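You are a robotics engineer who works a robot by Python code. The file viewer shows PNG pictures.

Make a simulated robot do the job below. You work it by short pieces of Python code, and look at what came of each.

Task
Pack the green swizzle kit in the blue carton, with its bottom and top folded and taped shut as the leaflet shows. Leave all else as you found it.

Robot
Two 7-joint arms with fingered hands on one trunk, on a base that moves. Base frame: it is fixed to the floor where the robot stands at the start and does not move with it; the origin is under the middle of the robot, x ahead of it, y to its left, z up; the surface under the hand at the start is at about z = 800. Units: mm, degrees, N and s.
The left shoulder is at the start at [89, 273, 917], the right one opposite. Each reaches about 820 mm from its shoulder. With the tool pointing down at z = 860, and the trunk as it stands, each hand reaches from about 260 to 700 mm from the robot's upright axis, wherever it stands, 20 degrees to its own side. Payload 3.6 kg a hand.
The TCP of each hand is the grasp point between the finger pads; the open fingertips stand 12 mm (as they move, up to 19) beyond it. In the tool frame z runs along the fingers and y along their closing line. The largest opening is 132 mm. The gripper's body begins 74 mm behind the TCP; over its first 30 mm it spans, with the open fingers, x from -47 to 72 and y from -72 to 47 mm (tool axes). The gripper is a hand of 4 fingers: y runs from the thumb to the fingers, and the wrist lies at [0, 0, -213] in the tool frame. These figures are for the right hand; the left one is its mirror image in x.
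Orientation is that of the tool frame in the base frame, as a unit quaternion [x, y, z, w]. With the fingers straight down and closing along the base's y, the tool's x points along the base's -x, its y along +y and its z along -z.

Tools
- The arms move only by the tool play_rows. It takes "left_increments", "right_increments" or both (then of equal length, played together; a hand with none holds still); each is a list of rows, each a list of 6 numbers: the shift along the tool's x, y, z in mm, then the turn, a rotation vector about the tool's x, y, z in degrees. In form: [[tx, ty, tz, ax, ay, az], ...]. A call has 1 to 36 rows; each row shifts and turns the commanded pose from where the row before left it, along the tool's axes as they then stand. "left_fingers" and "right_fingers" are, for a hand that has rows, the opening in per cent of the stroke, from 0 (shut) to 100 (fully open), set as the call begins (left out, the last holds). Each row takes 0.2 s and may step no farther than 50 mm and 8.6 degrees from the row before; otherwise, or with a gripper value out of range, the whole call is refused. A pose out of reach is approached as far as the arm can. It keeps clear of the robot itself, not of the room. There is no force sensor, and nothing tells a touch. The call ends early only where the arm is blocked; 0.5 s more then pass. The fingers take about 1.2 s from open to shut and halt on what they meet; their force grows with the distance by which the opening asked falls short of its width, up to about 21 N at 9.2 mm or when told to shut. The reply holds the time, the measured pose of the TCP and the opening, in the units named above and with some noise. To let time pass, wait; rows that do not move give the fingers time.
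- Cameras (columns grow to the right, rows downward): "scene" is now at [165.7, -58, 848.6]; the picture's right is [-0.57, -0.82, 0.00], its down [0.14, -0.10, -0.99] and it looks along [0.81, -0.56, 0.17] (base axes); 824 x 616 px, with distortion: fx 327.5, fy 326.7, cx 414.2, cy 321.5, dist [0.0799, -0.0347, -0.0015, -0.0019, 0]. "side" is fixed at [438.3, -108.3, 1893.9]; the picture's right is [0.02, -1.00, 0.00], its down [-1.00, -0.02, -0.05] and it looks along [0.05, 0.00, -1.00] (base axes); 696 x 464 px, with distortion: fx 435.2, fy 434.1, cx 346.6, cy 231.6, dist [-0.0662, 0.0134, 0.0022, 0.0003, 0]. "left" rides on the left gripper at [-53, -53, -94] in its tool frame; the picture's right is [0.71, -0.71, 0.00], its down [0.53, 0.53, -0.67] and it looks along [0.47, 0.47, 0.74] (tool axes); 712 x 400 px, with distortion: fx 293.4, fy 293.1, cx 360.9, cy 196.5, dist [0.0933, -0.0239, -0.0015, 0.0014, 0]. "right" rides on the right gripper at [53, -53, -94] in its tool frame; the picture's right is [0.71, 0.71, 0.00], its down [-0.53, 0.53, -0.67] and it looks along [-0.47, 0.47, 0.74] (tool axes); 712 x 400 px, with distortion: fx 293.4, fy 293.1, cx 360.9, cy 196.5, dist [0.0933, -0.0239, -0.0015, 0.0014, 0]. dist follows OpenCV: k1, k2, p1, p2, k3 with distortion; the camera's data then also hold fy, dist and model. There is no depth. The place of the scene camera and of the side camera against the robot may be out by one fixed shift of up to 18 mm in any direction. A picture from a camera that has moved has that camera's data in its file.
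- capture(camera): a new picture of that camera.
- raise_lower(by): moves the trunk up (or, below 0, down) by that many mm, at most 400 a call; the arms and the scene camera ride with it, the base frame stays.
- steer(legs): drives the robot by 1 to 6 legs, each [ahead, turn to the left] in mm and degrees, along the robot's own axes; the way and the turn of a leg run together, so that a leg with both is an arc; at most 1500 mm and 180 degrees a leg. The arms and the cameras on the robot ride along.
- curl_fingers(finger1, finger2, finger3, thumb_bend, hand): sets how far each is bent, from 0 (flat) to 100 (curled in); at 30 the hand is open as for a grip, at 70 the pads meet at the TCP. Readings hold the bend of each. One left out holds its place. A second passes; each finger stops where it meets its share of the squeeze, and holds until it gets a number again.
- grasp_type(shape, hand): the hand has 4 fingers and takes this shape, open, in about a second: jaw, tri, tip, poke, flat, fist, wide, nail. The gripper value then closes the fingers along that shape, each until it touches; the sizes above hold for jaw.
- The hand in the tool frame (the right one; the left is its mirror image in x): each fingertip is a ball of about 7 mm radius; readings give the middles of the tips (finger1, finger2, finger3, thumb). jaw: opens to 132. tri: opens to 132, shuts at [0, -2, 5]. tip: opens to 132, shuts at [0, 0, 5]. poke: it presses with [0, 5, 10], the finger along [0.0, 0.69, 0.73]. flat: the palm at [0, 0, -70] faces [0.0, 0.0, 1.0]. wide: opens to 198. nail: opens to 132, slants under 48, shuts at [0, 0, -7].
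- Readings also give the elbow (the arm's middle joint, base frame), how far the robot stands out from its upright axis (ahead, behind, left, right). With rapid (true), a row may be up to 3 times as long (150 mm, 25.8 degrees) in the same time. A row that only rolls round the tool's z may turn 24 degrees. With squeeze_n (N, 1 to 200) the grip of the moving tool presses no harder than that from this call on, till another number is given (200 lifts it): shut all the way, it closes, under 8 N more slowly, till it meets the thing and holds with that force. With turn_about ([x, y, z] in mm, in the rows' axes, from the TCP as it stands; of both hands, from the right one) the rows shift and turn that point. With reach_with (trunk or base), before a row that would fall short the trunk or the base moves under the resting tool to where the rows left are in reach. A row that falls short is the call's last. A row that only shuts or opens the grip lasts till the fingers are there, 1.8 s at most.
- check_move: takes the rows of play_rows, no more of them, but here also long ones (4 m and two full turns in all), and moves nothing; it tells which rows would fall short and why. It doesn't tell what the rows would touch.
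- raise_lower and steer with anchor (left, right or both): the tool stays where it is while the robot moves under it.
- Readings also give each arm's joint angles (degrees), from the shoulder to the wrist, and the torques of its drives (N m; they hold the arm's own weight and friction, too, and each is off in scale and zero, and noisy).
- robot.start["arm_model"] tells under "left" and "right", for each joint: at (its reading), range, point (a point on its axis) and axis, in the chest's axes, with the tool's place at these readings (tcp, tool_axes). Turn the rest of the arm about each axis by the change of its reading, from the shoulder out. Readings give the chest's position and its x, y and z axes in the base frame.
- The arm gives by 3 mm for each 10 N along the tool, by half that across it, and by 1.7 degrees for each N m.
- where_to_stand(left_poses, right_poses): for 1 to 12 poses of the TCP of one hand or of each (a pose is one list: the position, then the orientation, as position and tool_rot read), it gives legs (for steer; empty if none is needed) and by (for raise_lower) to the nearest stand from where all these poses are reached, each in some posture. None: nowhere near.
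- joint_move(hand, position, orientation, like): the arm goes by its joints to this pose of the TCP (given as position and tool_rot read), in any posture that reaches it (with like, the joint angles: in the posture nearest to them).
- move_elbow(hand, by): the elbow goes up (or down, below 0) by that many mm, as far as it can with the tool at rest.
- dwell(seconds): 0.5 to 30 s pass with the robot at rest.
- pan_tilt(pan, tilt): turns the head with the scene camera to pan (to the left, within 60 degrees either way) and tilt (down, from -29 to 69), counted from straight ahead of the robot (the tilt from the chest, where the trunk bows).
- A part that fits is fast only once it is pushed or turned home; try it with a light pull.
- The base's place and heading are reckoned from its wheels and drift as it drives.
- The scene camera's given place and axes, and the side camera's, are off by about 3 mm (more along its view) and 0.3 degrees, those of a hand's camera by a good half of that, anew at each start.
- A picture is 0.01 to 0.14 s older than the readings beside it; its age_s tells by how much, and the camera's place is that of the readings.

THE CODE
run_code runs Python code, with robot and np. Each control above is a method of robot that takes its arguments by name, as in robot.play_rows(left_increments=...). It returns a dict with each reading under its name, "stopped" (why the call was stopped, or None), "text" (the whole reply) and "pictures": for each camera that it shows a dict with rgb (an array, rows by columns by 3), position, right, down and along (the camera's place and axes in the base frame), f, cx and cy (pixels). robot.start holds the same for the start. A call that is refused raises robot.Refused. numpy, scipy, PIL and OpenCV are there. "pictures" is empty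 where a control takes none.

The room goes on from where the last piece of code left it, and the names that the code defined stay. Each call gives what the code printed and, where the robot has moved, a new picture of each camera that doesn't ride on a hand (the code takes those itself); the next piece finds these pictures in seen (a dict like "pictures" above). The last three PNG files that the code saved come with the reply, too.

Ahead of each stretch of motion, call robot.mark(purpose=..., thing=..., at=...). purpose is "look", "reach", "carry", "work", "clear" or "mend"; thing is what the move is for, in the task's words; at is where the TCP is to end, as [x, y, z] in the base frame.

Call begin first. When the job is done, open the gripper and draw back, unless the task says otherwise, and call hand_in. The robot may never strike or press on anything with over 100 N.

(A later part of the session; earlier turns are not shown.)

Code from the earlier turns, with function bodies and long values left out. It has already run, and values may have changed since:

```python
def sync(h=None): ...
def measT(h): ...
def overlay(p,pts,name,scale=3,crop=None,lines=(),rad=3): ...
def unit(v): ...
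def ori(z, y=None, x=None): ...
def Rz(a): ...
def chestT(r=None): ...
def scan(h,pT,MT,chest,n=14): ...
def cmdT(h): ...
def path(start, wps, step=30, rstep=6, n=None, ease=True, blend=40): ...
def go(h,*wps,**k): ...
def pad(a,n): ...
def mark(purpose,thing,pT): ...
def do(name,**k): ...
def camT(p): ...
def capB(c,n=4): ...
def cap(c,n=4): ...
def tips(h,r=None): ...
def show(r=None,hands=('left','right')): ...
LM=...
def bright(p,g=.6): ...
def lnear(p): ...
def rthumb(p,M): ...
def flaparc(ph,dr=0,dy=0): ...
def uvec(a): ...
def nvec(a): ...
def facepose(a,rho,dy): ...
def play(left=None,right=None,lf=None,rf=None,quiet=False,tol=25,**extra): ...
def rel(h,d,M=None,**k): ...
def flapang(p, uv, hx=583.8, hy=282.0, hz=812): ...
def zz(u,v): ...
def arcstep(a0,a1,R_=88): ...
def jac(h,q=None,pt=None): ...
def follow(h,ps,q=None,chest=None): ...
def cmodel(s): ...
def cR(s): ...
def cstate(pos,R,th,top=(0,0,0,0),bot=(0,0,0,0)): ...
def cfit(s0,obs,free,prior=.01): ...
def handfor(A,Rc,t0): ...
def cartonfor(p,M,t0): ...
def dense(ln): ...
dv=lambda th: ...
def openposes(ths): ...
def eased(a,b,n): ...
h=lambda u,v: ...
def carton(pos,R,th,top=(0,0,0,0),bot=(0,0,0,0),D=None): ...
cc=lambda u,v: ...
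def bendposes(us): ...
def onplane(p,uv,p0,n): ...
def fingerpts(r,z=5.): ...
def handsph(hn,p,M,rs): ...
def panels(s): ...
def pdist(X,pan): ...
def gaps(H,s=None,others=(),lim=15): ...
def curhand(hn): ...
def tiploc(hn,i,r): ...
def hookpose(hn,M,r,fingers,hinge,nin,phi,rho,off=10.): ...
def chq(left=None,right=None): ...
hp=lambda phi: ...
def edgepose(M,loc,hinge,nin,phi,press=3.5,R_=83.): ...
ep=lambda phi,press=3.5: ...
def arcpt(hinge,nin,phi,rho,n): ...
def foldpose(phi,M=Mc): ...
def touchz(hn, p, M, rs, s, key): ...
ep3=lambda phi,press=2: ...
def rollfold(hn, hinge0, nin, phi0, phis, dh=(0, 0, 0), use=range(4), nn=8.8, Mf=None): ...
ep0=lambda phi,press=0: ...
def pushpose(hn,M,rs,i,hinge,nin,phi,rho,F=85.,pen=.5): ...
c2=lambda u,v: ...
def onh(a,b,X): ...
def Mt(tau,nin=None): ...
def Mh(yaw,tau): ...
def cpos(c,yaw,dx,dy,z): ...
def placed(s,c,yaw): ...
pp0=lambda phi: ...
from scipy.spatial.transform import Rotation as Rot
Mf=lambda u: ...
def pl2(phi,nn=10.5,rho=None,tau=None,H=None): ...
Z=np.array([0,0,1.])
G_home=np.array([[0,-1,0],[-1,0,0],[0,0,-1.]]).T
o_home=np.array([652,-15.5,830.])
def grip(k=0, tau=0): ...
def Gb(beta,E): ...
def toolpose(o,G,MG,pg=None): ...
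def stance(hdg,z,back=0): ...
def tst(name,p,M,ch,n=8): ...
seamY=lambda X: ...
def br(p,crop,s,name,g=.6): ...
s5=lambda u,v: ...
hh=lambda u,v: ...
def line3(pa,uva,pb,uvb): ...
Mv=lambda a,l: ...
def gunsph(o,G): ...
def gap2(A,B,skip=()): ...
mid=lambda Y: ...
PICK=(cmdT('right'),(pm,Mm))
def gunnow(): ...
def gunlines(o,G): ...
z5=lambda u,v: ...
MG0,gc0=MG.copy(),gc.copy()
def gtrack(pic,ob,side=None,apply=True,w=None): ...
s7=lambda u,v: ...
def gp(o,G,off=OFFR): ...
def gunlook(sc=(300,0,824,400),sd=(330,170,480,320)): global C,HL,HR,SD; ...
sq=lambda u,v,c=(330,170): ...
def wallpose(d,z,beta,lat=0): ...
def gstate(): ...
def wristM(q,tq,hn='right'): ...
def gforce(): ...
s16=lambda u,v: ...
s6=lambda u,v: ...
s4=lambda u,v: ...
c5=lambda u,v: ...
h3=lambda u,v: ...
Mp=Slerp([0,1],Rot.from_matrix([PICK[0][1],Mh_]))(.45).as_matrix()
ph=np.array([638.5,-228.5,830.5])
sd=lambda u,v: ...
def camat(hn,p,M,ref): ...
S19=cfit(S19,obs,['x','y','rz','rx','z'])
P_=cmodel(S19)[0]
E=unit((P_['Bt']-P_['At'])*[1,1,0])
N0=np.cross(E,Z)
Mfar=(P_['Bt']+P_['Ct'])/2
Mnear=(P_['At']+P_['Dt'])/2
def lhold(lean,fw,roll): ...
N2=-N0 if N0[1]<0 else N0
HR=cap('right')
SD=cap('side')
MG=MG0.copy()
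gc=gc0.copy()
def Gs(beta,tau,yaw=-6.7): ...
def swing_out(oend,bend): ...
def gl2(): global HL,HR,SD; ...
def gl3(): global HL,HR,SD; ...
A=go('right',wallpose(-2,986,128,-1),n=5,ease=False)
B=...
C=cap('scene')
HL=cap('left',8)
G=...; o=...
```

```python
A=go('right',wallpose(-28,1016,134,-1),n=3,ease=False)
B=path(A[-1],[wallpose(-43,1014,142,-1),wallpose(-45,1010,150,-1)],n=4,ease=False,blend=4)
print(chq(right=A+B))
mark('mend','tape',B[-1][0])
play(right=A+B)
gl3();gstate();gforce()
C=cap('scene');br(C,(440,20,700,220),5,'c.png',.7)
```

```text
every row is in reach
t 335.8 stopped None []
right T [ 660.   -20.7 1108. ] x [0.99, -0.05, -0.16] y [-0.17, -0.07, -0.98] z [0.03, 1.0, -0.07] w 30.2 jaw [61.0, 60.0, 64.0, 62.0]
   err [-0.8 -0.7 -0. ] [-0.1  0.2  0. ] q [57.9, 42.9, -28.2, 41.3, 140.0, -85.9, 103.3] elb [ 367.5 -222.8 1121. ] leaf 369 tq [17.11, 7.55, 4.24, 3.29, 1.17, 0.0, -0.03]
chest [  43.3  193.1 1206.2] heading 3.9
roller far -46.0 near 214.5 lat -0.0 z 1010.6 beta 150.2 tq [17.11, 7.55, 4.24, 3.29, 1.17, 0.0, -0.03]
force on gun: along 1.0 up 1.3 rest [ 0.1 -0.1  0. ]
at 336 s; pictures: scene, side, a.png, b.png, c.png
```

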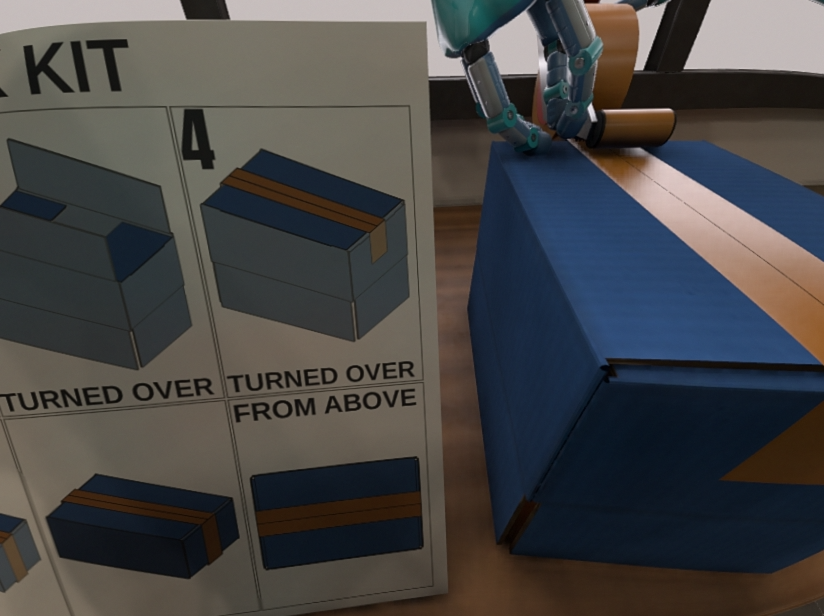

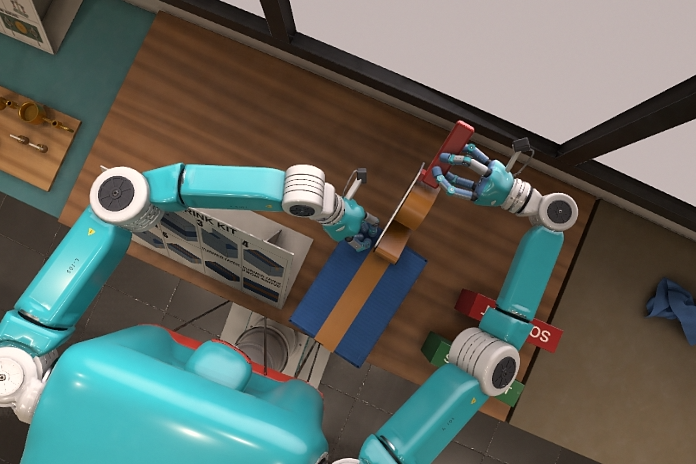

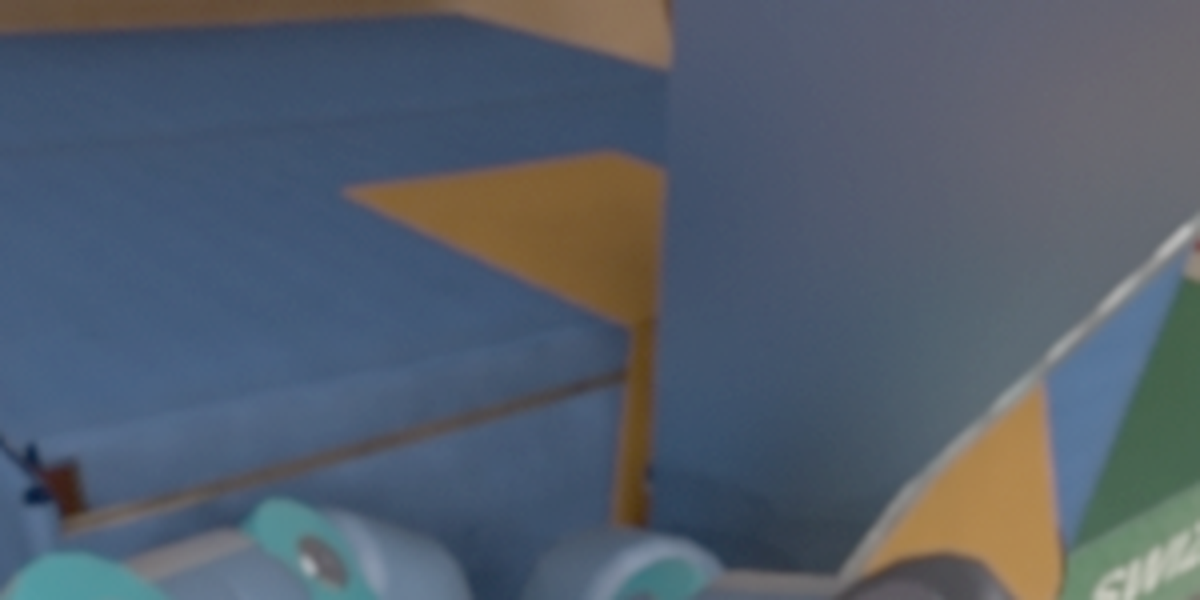

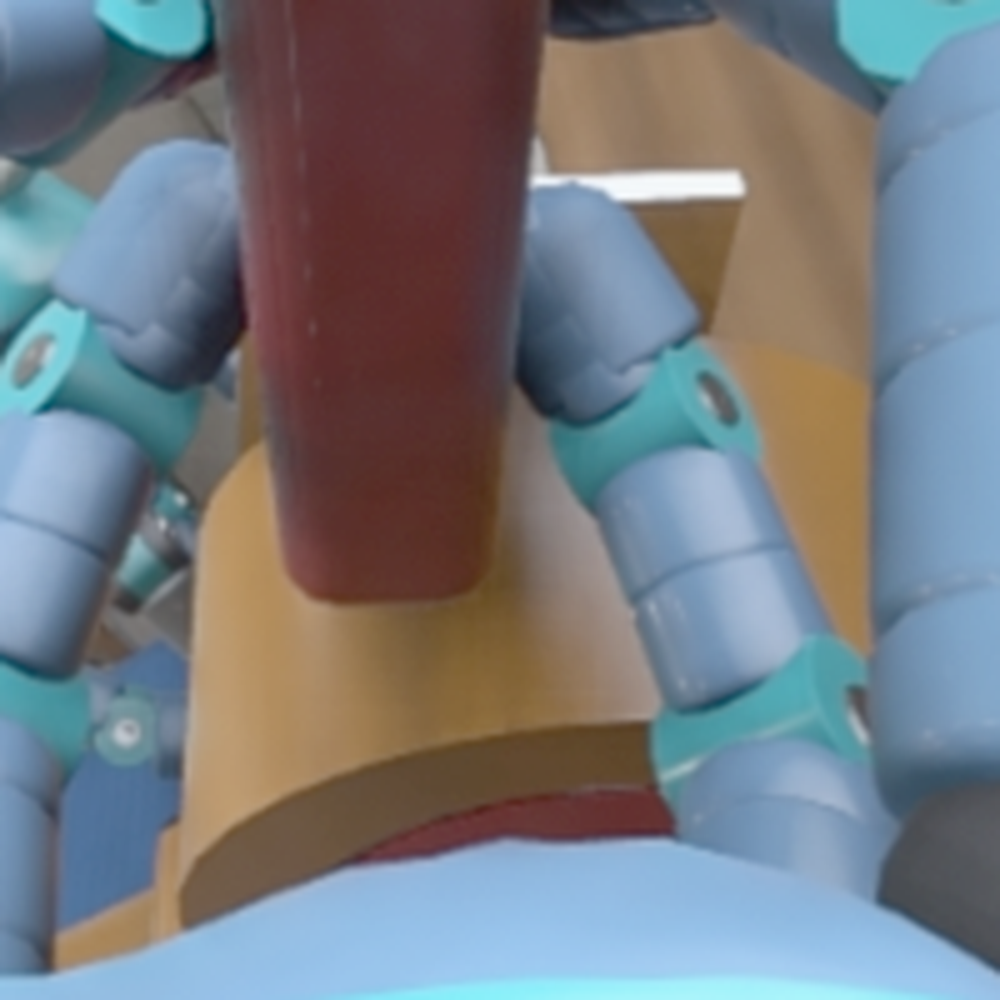

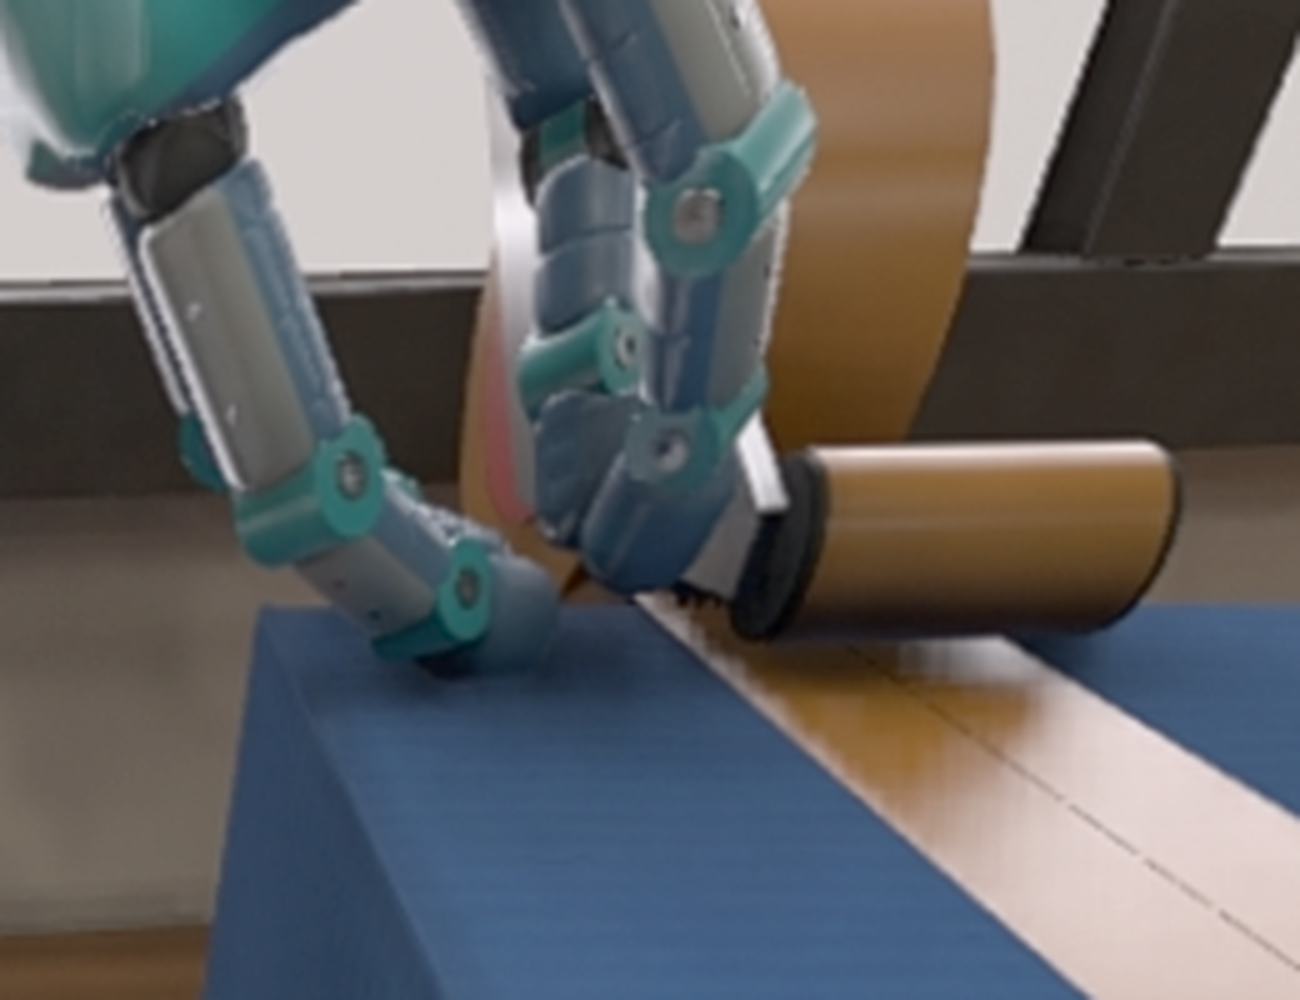

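```python
A=go('right',wallpose(-45,1002,155,-1),n=3,ease=False)
mark('mend','tape',A[-1][0]);print(chq(right=A))
play(right=A);gforce()
C1=cap('scene')
B=go('right',wallpose(-42,1040,150,-1),n=3,ease=False)
mark('clear','tape gun',B[-1][0])
play(right=B);gforce()
HL=cap('left');br(HL,(240,0,640,220),3,'a.png',.55)
br(C1,(520,60,700,180),6,'b.png',.7)
C=cap('scene');br(C,(440,20,700,220),5,'c.png',.7)
```

```text
every row is in reach
t 336.7 stopped None []
right T [ 667.5  -20.7 1084.2] x [0.96, -0.04, -0.27] y [-0.27, -0.05, -0.96] z [0.03, 1.0, -0.06] w 30.1 jaw [60.0, 60.0, 64.0, 62.0]
   err [-1.1  0.2  1.4] [0.3 1.2 0.1] q [61.6, 38.4, -29.5, 27.9, 139.5, -91.5, 102.4] elb [ 379.7 -196.2 1128. ] leaf 350 tq [15.15, 6.96, 2.23, 3.28, 0.12, -0.22, -0.69]
chest [  42.9  193.4 1206.2] heading 3.9
force on gun: along 2.0 up 5.4 rest [ 0.1 -0.2  0.1]
t 337.7 stopped None []
right T [ 663.5  -21.4 1138.8] x [0.99, -0.04, -0.16] y [-0.16, -0.06, -0.99] z [0.03, 1.0, -0.07] w 30.3 jaw [61.0, 60.0, 64.0, 62.0]
   err [-0.3 -1.   0.8] [ 0.1 -0.3  0. ] q [60.0, 43.7, -26.6, 42.0, 139.0, -86.1, 106.3] elb [ 370.  -225.7 1136.7] leaf 371 tq [17.55, 7.56, 5.08, 3.42, 1.57, 0.12, 0.18]
chest [  43.2  193.1 1206.2] heading 3.9
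force on gun: along 0.8 up -0.2 rest [-0.  0. -0.]
at 338 s; pictures: scene, side, a.png, b.png, c.png
```

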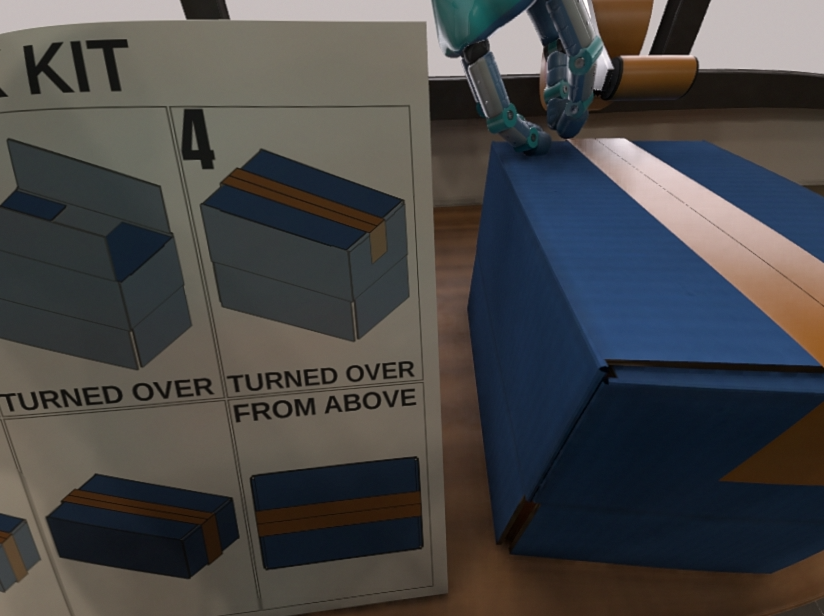

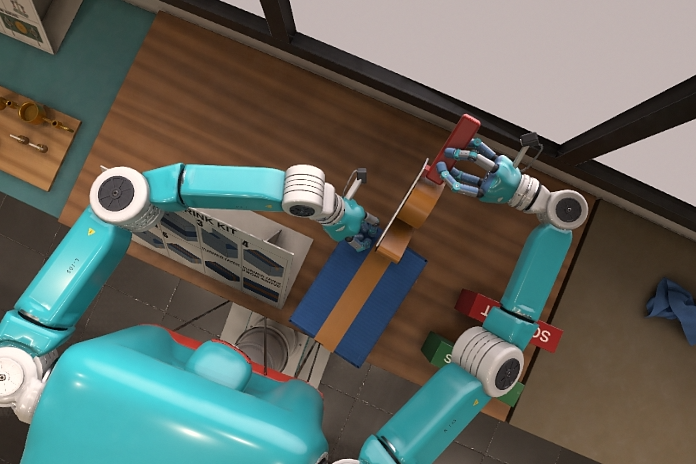

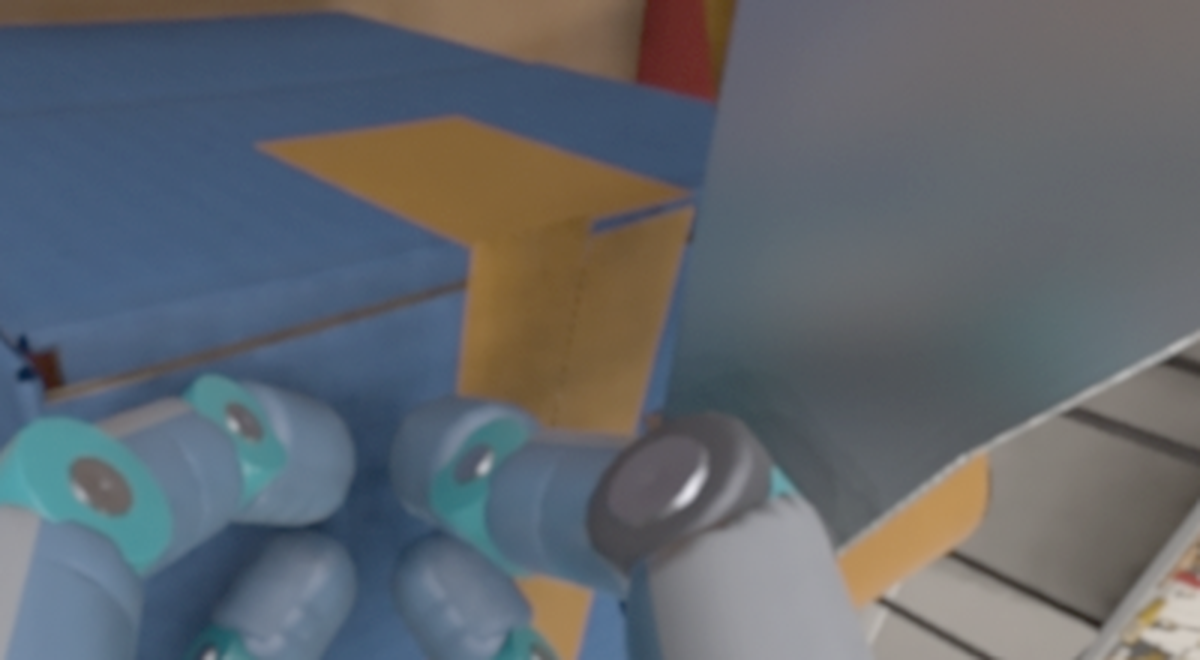

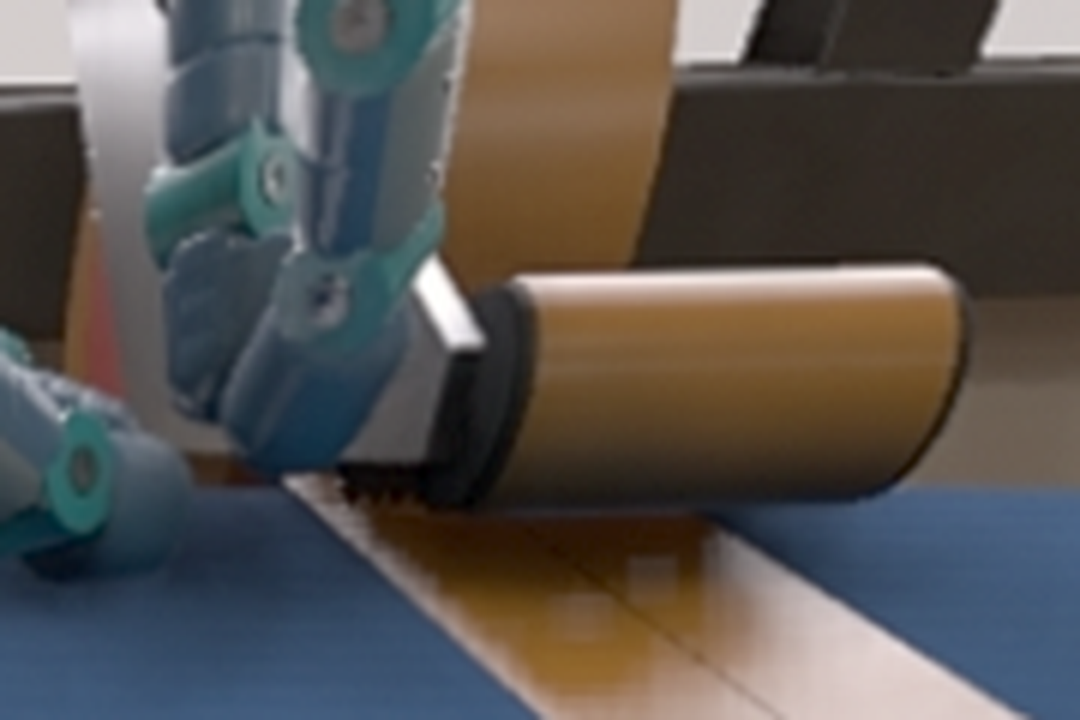

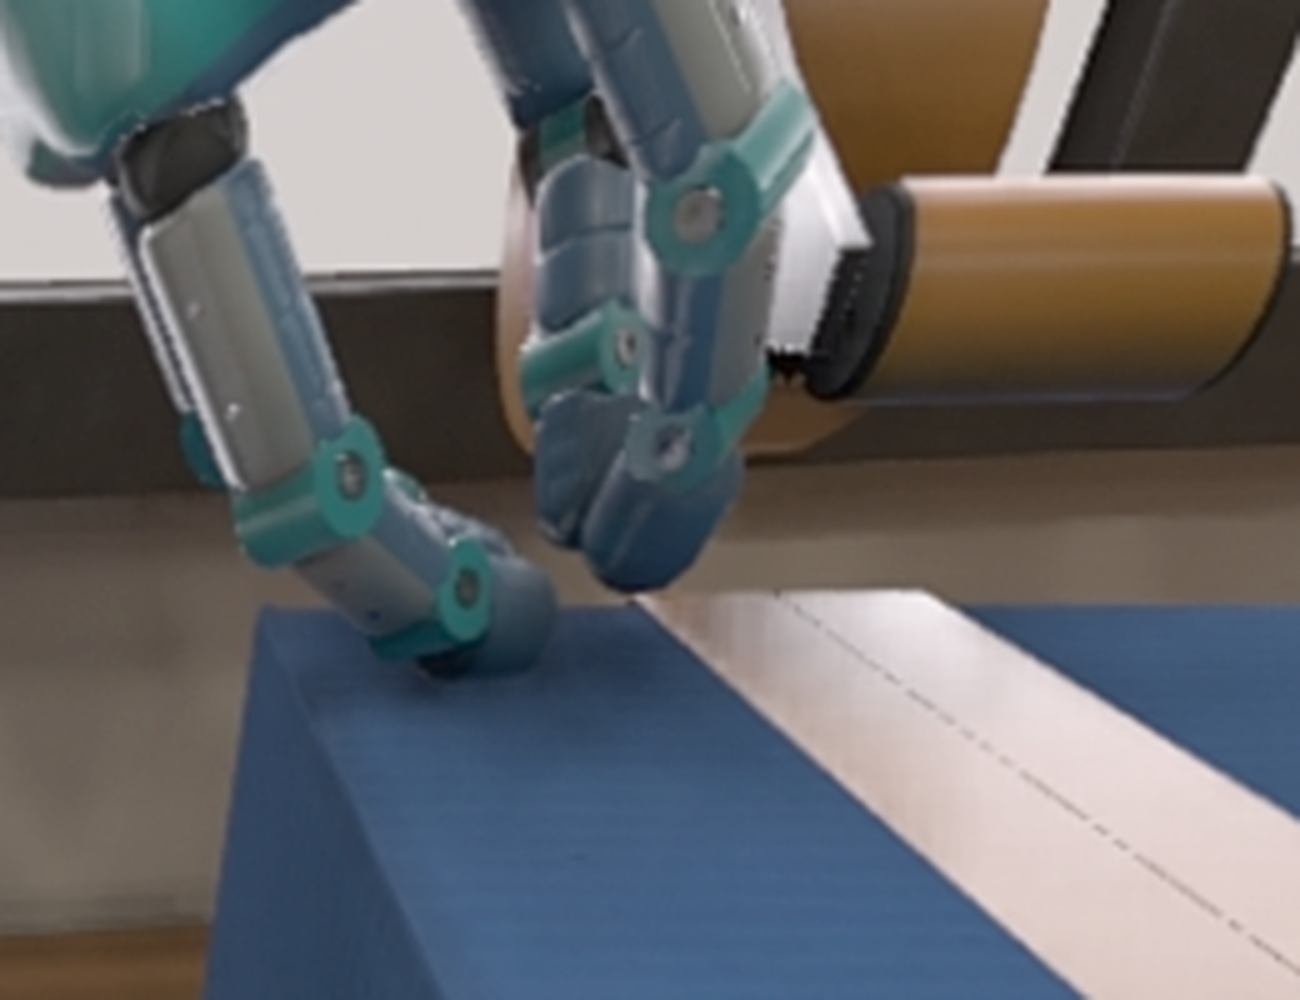

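```python
def swing_home(first):
    W=list(first)+[(np.array([590,-135,1175.]),Gs(60,69)@MG0),(np.array([560,-205,1130.]),Gs(10,44,-4)@MG0),(np.array([590,-240,1075.]),Gs(-45,19,-2)@MG0),(np.array([634,-232,975.]),Gs(-86,4,0)@MG0),(ph+[0,0,60],Mp)]
    return path(cmdT('right'),W,n=36,step=38,rstep=7.6)
ph=np.array([638.5,-228.5,830.5])
Rp=swing_home([(np.array([655,-65,1200.]),Gs(110,86)@MG0)])
pl,Ml=cmdT('left');pl2_=np.array([490,57,1055.])
Lp=path((pl,Ml),[(measT('left')[0]+[0,0,12],Ml),(pl2_,Ml)],n=6,blend=5)
Lp=[(pl,Ml)]*3+Lp
fo=follow('right',Rp);Lq=pad(Lp,36)
for i,(p,M) in enumerate(Rp):
    G=M@MG.T;o=p-G@gc;gs=gunsph(o,G)
    print(i,p.round(0),o.round(0),round(gs[0][:,0].max()),gaps(gs,S19,[handsph('left',*Lq[i],14)],30),fo[i][0].round(0),round(fo[i][1],1))
print(chq(right=Rp,left=Lp))
```

```text
0 [ 663.  -24. 1143.] [ 477.    0. 1034.] 726 {'t0': (29.3, 'blade'), 't2': (29.4, 'blade'), 'hand': (13.9, 'plate', 'f4.4')} [ 60.  44. -26.  43. 139. -86. 104.] 0.1
1 [ 662.  -31. 1153.] [ 490.   -7. 1023.] 718 {'t0': (19.9, 'roller'), 'W1': (20.9, 'blade'), 't1': (22.9, 'roller'), 't2': (20.1, 'roller'), 'hand': (17.2, 'plate', 'f4.3')} [ 59.  46. -25.  45. 138. -85.  99.] 0.0
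2 [ 660.  -40. 1165.] [ 507.  -17. 1013.] 708 {'t0': (9.3, 'roller'), 'W1': (9.7, 'roller'), 't1': (12.3, 'roller'), 't2': (9.7, 'roller'), 'hand': (24.3, 'roller', 'f4.2')} [ 59.  47. -23.  47. 137. -85.  94.] 0.0
3 [ 658.  -49. 1178.] [ 528.  -27. 1005.] 698 {'t0': (11.3, 'roller'), 'W1': (9.2, 'roller'), 't1': (11.3, 'roller'), 't2': (13.6, 'roller'), 'hand': (38.1, 'roller', 'f4.2')} [ 58.  48. -21.  49. 137. -84.  88.] 0.0
4 [ 656.  -58. 1190.] [ 551.  -37. 1001.] 696 {'W1': (28.7, 'roller'), 't1': (29.6, 'roller')} [ 58.  49. -20.  51. 136. -84.  82.] 0.0
5 [ 652.  -67. 1196.] [573. -53. 995.] 707 {} [ 57.  51. -18.  52. 135. -85.  75.] 0.0
6 [ 644.  -77. 1196.] [590. -74. 985.] 712 {} [ 57.  52. -17.  53. 134. -86.  69.] 0.0
7 [ 634.  -88. 1192.] [607. -98. 977.] 716 {} [ 56.  54. -16.  55. 133. -88.  63.] 0.0
8 [ 624.  -98. 1188.] [ 624. -121.  972.] 719 {} [ 54.  55. -15.  57. 131. -89.  56.] 0.0
9 [ 614. -109. 1184.] [ 641. -143.  972.] 721 {} [ 52.  57. -14.  60. 130. -90.  50.] 0.0
10 [ 604. -120. 1181.] [ 659. -164.  975.] 723 {} [ 50.  59. -13.  62. 129. -91.  44.] 0.0
11 [ 595. -130. 1176.] [ 675. -184.  982.] 724 {} [ 49.  61. -12.  65. 127. -91.  37.] 0.0
12 [ 588. -140. 1171.] [ 692. -201.  991.] 726 {} [ 48.  62. -11.  65. 126. -93.  30.] 0.0
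13 [ 584. -150. 1165.] [ 709. -214. 1000.] 729 {} [ 49.  62. -11.  64. 124. -97.  22.] 0.0
14 [ 579. -160. 1159.] [ 724. -224. 1011.] 732 {} [  50.   63.  -12.   63.  121. -100.   15.] 0.0
15 [ 575. -170. 1153.] [ 738. -231. 1024.] 743 {} [  50.   63.  -12.   63.  119. -102.    7.] 0.0
16 [ 571. -179. 1147.] [ 750. -236. 1038.] 752 {} [  50.   64.  -12.   63.  117. -103.   -0.] 0.0
17 [ 567. -189. 1140.] [ 759. -239. 1053.] 760 {} [  50.   65.  -12.   65.  114. -104.   -8.] 0.0
18 [ 563. -199. 1134.] [ 766. -238. 1069.] 767 {} [  49.   66.  -12.   66.  112. -105.  -15.] 0.0
19 [ 562. -206. 1127.] [ 773. -231. 1081.] 774 {} [  49.   67.  -13.   66.  109. -106.  -23.] 0.0
20 [ 565. -211. 1120.] [ 780. -215. 1089.] 781 {} [  51.   66.  -14.   64.  106. -107.  -31.] 0.0
21 [ 569. -216. 1113.] [ 784. -197. 1095.] 786 {} [  53.   65.  -16.   62.  103. -109.  -40.] 0.0
22 [ 573. -220. 1106.] [ 786. -179. 1100.] 788 {} [  55.   65.  -18.   61.  100. -110.  -48.] 0.0
23 [ 577. -225. 1099.] [ 784. -160. 1103.] 786 {} [  56.   64.  -20.   60.   97. -110.  -57.] 0.0
24 [ 581. -229. 1092.] [ 779. -142. 1104.] 781 {} [  57.   64.  -21.   60.   94. -110.  -65.] 0.0
25 [ 585. -234. 1085.] [ 771. -124. 1104.] 772 {} [  57.   64.  -23.   61.   92. -109.  -72.] 0.0
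26 [ 589. -238. 1077.] [ 760. -107. 1100.] 761 {} [  57.   64.  -24.   62.   89. -108.  -79.] 0.0
27 [ 595. -239. 1064.] [ 748.  -87. 1087.] 749 {} [  57.   63.  -26.   61.   86. -107.  -87.] 0.0
28 [ 602. -238. 1047.] [ 734.  -67. 1067.] 735 {} [  58.   61.  -28.   60.   84. -105.  -96.] 0.0
29 [ 610. -236. 1029.] [ 719.  -49. 1044.] 719 {} [  59.   60.  -31.   58.   81. -104. -104.] 0.0
30 [ 618. -235. 1012.] [ 701.  -35. 1020.] 702 {} [  59.   58.  -33.   57.   78. -102. -112.] 0.0
31 [ 625. -234.  995.] [682. -24. 995.] 682 {} [  60.   56.  -36.   55.   76. -100. -119.] 0.0
32 [ 632. -232.  972.] [666. -18. 967.] 666 {} [  59.   54.  -38.   54.   74.  -97. -126.] 0.0
33 [ 636. -231.  940.] [656. -15. 932.] 657 {} [  58.   52.  -39.   50.   72.  -93. -131.] 0.0
34 [ 638. -229.  906.] [652. -13. 899.] 652 {} [  57.   49.  -40.   46.   71.  -90. -135.] 0.0
35 [ 638. -228.  890.] [651. -12. 883.] 651 {} [  57.   47.  -41.   43.   71.  -88. -137.] 0.0
every row is in reach
at 338 s; pictures: scene, side
```

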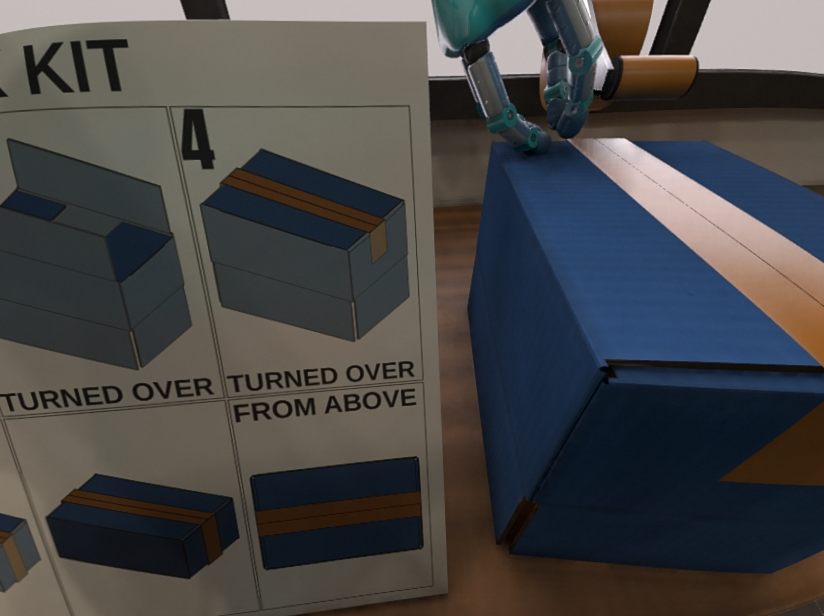

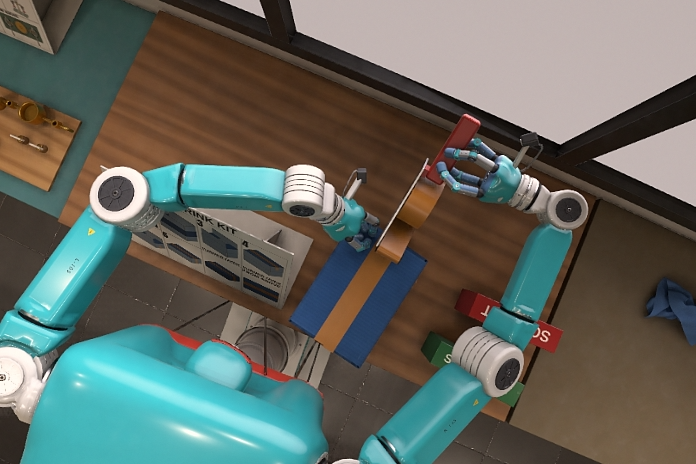

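```python
Rp=swing_home([(np.array([660,-65,1226.]),Gs(110,86)@MG0)])
Rd=path(Rp[-1],[(ph+[0,0,28],Mp)],n=2,ease=False)+path((ph+[0,0,28],Mp),[(ph,Mp)],n=4,ease=False)
print(chq(right=Rp,left=Lp),min(min([v[0] for v in gaps(gunsph(p-M@MG.T@gc,M@MG.T),S19,[],60).values()]+[99]) for p,M in Rp))
mark('carry','tape gun',ph)
play(right=Rp+Rd,left=Lp)
HR=cap('right');br(HR,(290,150,490,350),5,'b.png',.6)
SD=cap('side');overlay(SD,tips('right'),'a.png',5,(280,150,560,380),lines=gunlines(o_home,G_home)+[[P_[k] for k in('At','Bt','Ct','Dt','At')]])
```

```text
every row is in reach 20.8
t 347.2 stopped None []
left T [ 490.4   55.2 1055.7] x [-0.77, -0.49, 0.41] y [-0.63, 0.66, -0.41] z [-0.07, -0.57, -0.82] w 12.4 jaw [66.0, 65.0, 65.0, 66.0]
   err [ 0.4 -1.8  0.7] [-0.  0. -0.] q [89.9, 12.1, -68.4, 69.1, -76.8, 62.5, 14.3] elb [ 377.6  433.8 1216.7] leaf 127 tq [14.0, 3.8, 5.23, 0.06, 0.14, -0.27, -0.01]
right T [ 642.6 -228.5  830.3] x [-0.63, -0.77, -0.06] y [-0.77, 0.63, 0.08] z [-0.03, 0.1, -0.99] w 30.5 jaw [61.0, 60.0, 64.0, 62.0]
   err [ 4.1  0.  -0.2] [ 1.1  0.1 -0.1] q [57.8, 40.8, -43.3, 27.9, 72.1, -80.4, -144.9] elb [ 366.1 -209.2 1115.4] leaf 360 tq [14.19, 7.16, 2.26, 1.76, -0.1, -0.21, -0.07]
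chest [  44.7  192.3 1208.2] heading 3.9
at 347 s; pictures: scene, side, b.png, a.png
```

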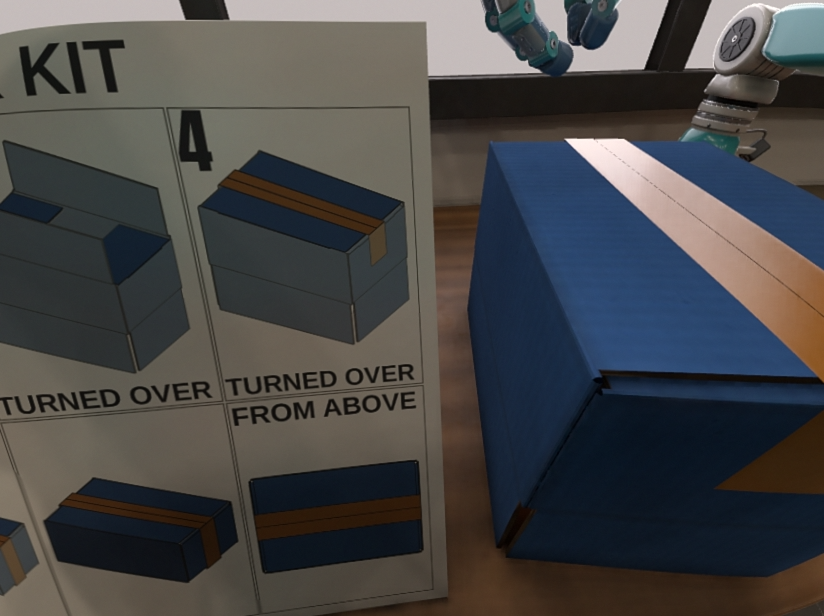

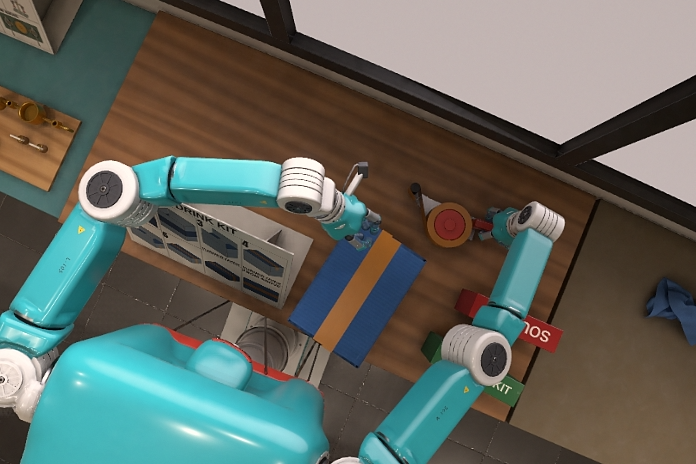

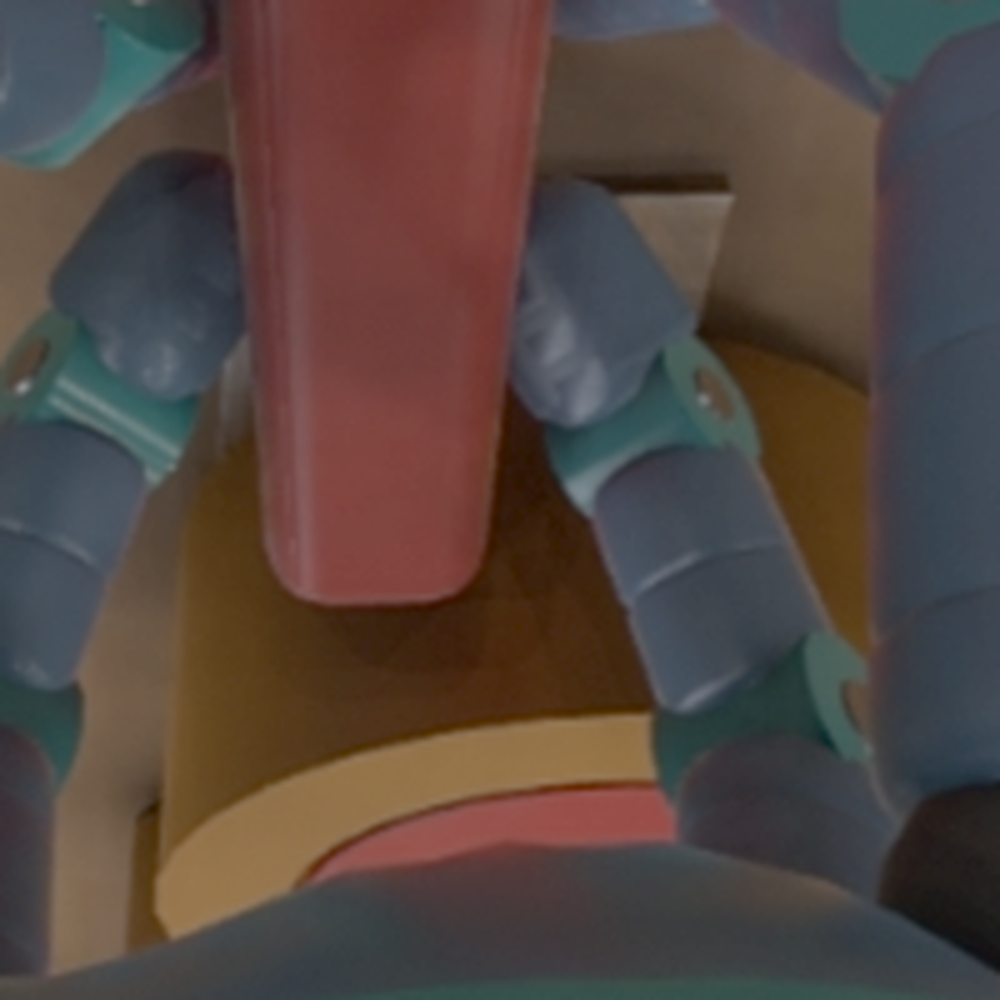

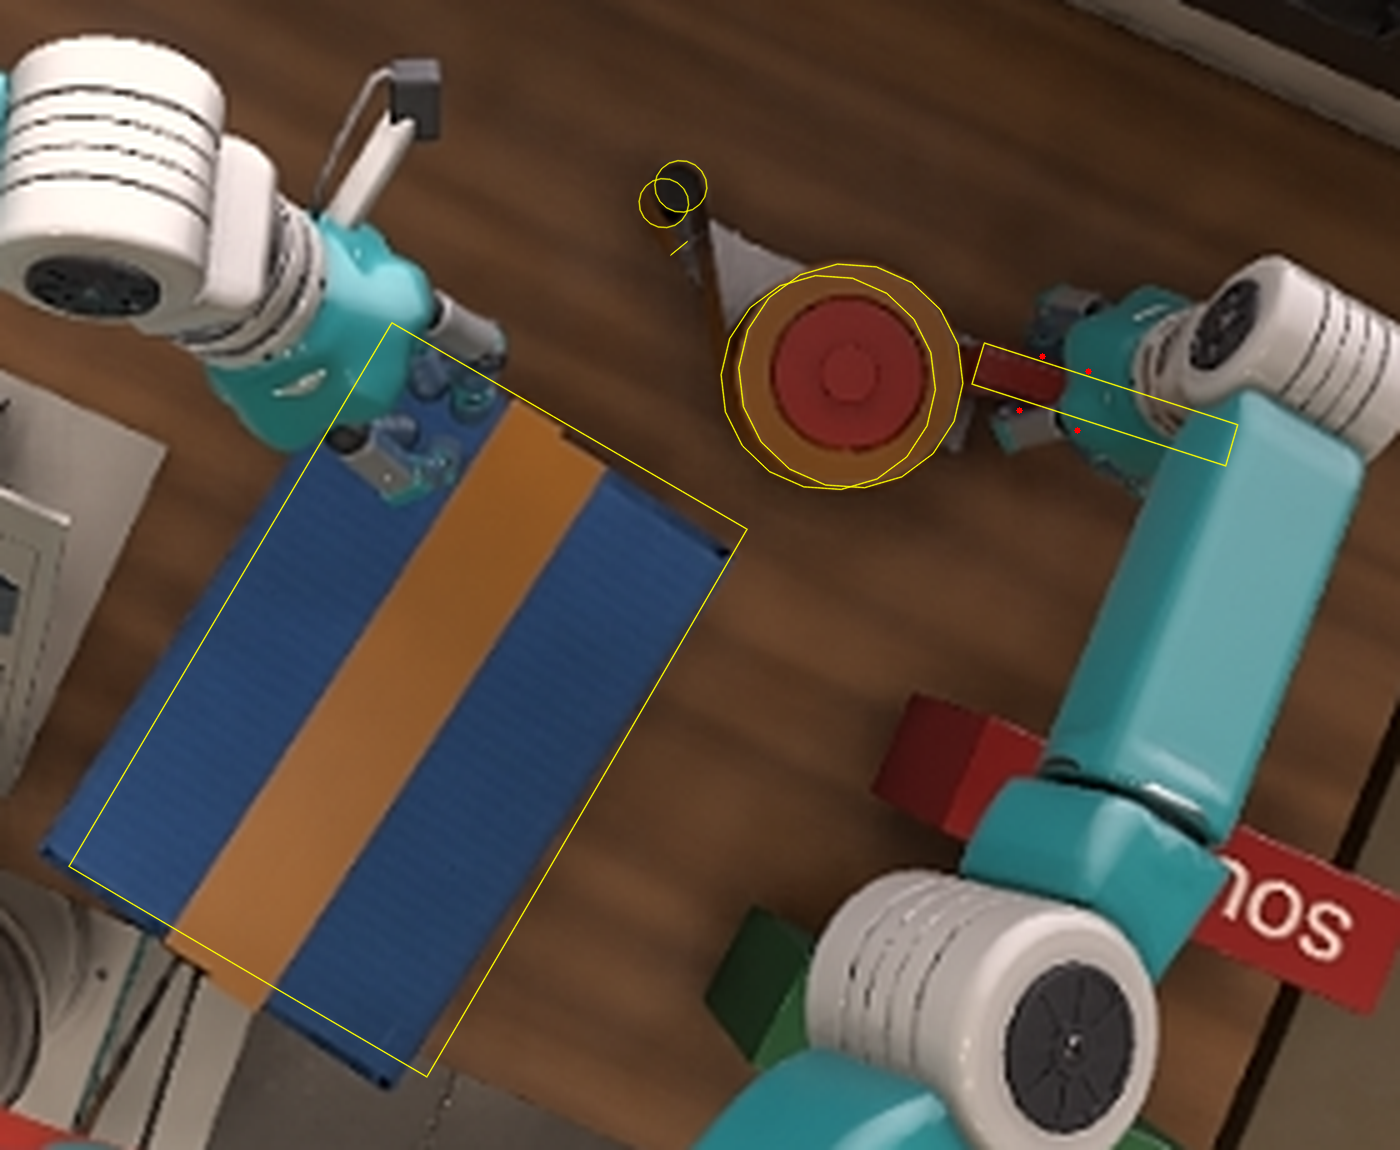

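```python
s5=lambda u,v:np.array([280+u/5,150+v/5]);C=cap('scene')
S20=cfit(S19,[(SD,'Bt',s5(732,553)),(SD,'At',s5(388,1091)),(SD,'Dt',s5(39,850))],['x','y','rz'])
def setc(S):
    global P_,E,N0,N2,Mfar,Mnear
    P_=cmodel(S)[0];E=unit((P_['Bt']-P_['At'])*[1,1,0]);N0=np.cross(E,Z);N2=-N0;Mfar=(P_['Bt']+P_['Ct'])/2;Mnear=(P_['At']+P_['Dt'])/2
    print('yaw',np.degrees(np.arctan2(E[1],E[0])).round(1),'far',Mfar.round(1),'near',Mnear.round(1))
setc(S20);print({k:P_[k].round(0).tolist() for k in('b0a','b0ha','b3b','b3a')})
c,Cm=chestT();chB=(c-280*Rz(3.9)@np.array([1.,0,0]),Cm)
def pinchM(pitch,pre,cam):
    # tool along +E, pitched down, pre-yawed to the right; cam = angle of camera about tool z from up (+ = to the right)
    z=unit(np.cos(np.radians(pitch))*(E*np.cos(np.radians(pre))+N0*np.sin(np.radians(pre)))-np.sin(np.radians(pitch))*Z)
    up=unit(Z-z*(Z@z));rt=np.cross(z,up);cd=np.cos(np.radians(cam))*up+np.sin(np.radians(cam))*rt
    x=(cd+np.cross(z,cd))/np.sqrt(2);return ori(z,x=x)
M=pinchM(15,8,0);print(M@np.array([53,-53,0]))
def axrot(a,deg): return Rot.from_rotvec(np.radians(deg)*np.array(a)).as_matrix()
pP=P_['b0ha']+15*E;pP[2]=836
for cam in (0,90):
    M=pinchM(15,8,cam);sol=scan('right',pP,M,chB,10)
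    print(cam,[s[1].round(0).tolist() for s in sol[:6]])
    Me=axrot(E,-180)@M;pe=np.array([270,70,955.]);sol=scan('right',pe,Me,chB,10);print(' end',[s[1].round(0).tolist() for s in sol[:6]])
```

```text
{'x': 235.4, 'y': -42.9, 'rz': -3.0}
res [('Bt', [0.4, 0.1]), ('At', [-0.5, -1.4]), ('Dt', [0.0, 1.0])]
axes [[0.986, -0.168, -0.0], [0.168, 0.986, -0.001], [0.0, 0.001, 1.0]]
yaw -9.7 far [505.9  -3.  989.5] near [249.2  40.9 989.5]
{'b0a': [238.0, -44.0, 803.0], 'b0ha': [238.0, -43.0, 888.0], 'b3b': [234.0, -40.0, 808.0], 'b3a': [260.0, 122.0, 808.0]}
[18.5 -5.9 72.4]
0 [[-2.0, 10.0, -30.0, 101.0, -61.0, -55.0, -151.0], [48.0, 38.0, -97.0, 103.0, -21.0, -100.0, -103.0], [18.0, 31.0, -58.0, 102.0, -46.0, -81.0, -131.0], [62.0, 34.0, -114.0, 102.0, -7.0, -104.0, -87.0], [19.0, 32.0, -60.0, 102.0, -45.0, -82.0, -130.0], [31.0, 37.0, -76.0, 103.0, -35.0, -92.0, -119.0]]
 end [[43.0, 29.0, -86.0, 98.0, -60.0, -94.0, 62.0], [-3.0, -6.0, -25.0, 96.0, 63.0, 30.0, -120.0], [-8.0, -23.0, -11.0, 96.0, 14.0, 18.0, -84.0], [-8.0, -23.0, -11.0, 96.0, 13.0, 18.0, -83.0]]
90 [[-11.0, -23.0, -2.0, 101.0, -70.0, -21.0, -85.0], [36.0, 38.0, -82.0, 103.0, -31.0, -95.0, -24.0], [-11.0, -23.0, -2.0, 101.0, -70.0, -21.0, -85.0], [-6.0, 0.0, -22.0, 101.0, -65.0, -45.0, -68.0], [7.0, 23.0, -44.0, 102.0, -53.0, -70.0, -51.0], [-1.0, 11.0, -31.0, 101.0, -61.0, -57.0, -60.0]]
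 end []
at 347 s; pictures: none, as the robot has not moved
```

```python
p,M=cmdT('right')
mark('clear','tape gun',[590,-232,1010])
play(right=[(p,M)],rf=52,quiet=True)
Rp=path((p,M),[(p+[0,0,55],M),([590,-232,1010],PICK[0][1]@Rz(75))],step=38,rstep=7.8,blend=20)
print(len(Rp),chq(right=Rp))
play(right=Rp)
SDg=cap('side')
mark('reach','blue carton',[310,-251,1010])
r=do('steer',legs=[[-280,0]]);sync();show()
CB=capB('scene');C=cap('scene');SD=cap('side');HRB=capB('right');HR=camT(HRB);HLB=capB('left');HL=camT(HLB)
L2={k:v for k,v in LM.items() if k[:2] in('re','gr','le','fo')}
overlay(C,list(L2.values()),'c.png',3,(330,0,824,330),rad=2,lines=[[P_[k] for k in('b0a','b0ha','At','Dt','b3a','b3b')]])
overlay(HR,list(L2.values()),'b.png',2,rad=2)
overlay(SDg,[],'a.png',5,(380,160,560,280),lines=gunlines(o_home,G_home))
```

```text
13 every row is in reach
t 352.4 stopped None []
right T [ 590.4 -233.3 1009.9] x [-0.92, 0.4, 0.0] y [0.4, 0.92, -0.0] z [-0.0, 0.0, -1.0] w 69.8 jaw [49.0, 49.0, 49.0, 49.0]
   err [ 0.4 -1.3 -0.1] [0.  0.1 0.1] q [53.6, 61.8, -32.5, 74.6, 73.2, -104.2, -46.1] elb [ 314.7 -303.8 1161.9] leaf 410 tq [12.69, 9.14, 5.21, 1.55, 0.05, 0.11, -0.07]
chest [  44.5  192.5 1208.2] heading 3.9
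t 354.9 stopped None []
left T [ 214.5   35.  1056.6] x [-0.77, -0.49, 0.4] y [-0.63, 0.66, -0.41] z [-0.07, -0.57, -0.82] w 12.4 jaw [66.0, 65.0, 65.0, 66.0]
   err [0. 0. 0.] [0. 0. 0.] q [89.9, 12.1, -68.4, 69.1, -76.9, 62.4, 14.4] elb [ 100.8  417.2 1217. ] leaf 199 tq [14.57, 3.89, 5.37, 0.22, 0.22, -0.23, 0.07]
right T [ 315.  -252.2 1008.4] x [-0.92, 0.4, 0.0] y [0.4, 0.92, 0.0] z [-0.0, 0.0, -1.0] w 69.8 jaw [49.0, 49.0, 49.0, 49.0]
   err [0. 0. 0.] [0. 0. 0.] q [53.6, 61.8, -32.5, 74.7, 73.3, -104.3, -46.1] elb [  39.6 -324.2 1160.3] leaf 422 tq [13.1, 9.15, 5.18, 1.9, 0.03, -0.05, -0.01]
chest [-230.2  172.4 1207.7] heading 3.9
at 355 s; pictures: scene, side, c.png, b.png, a.png
```

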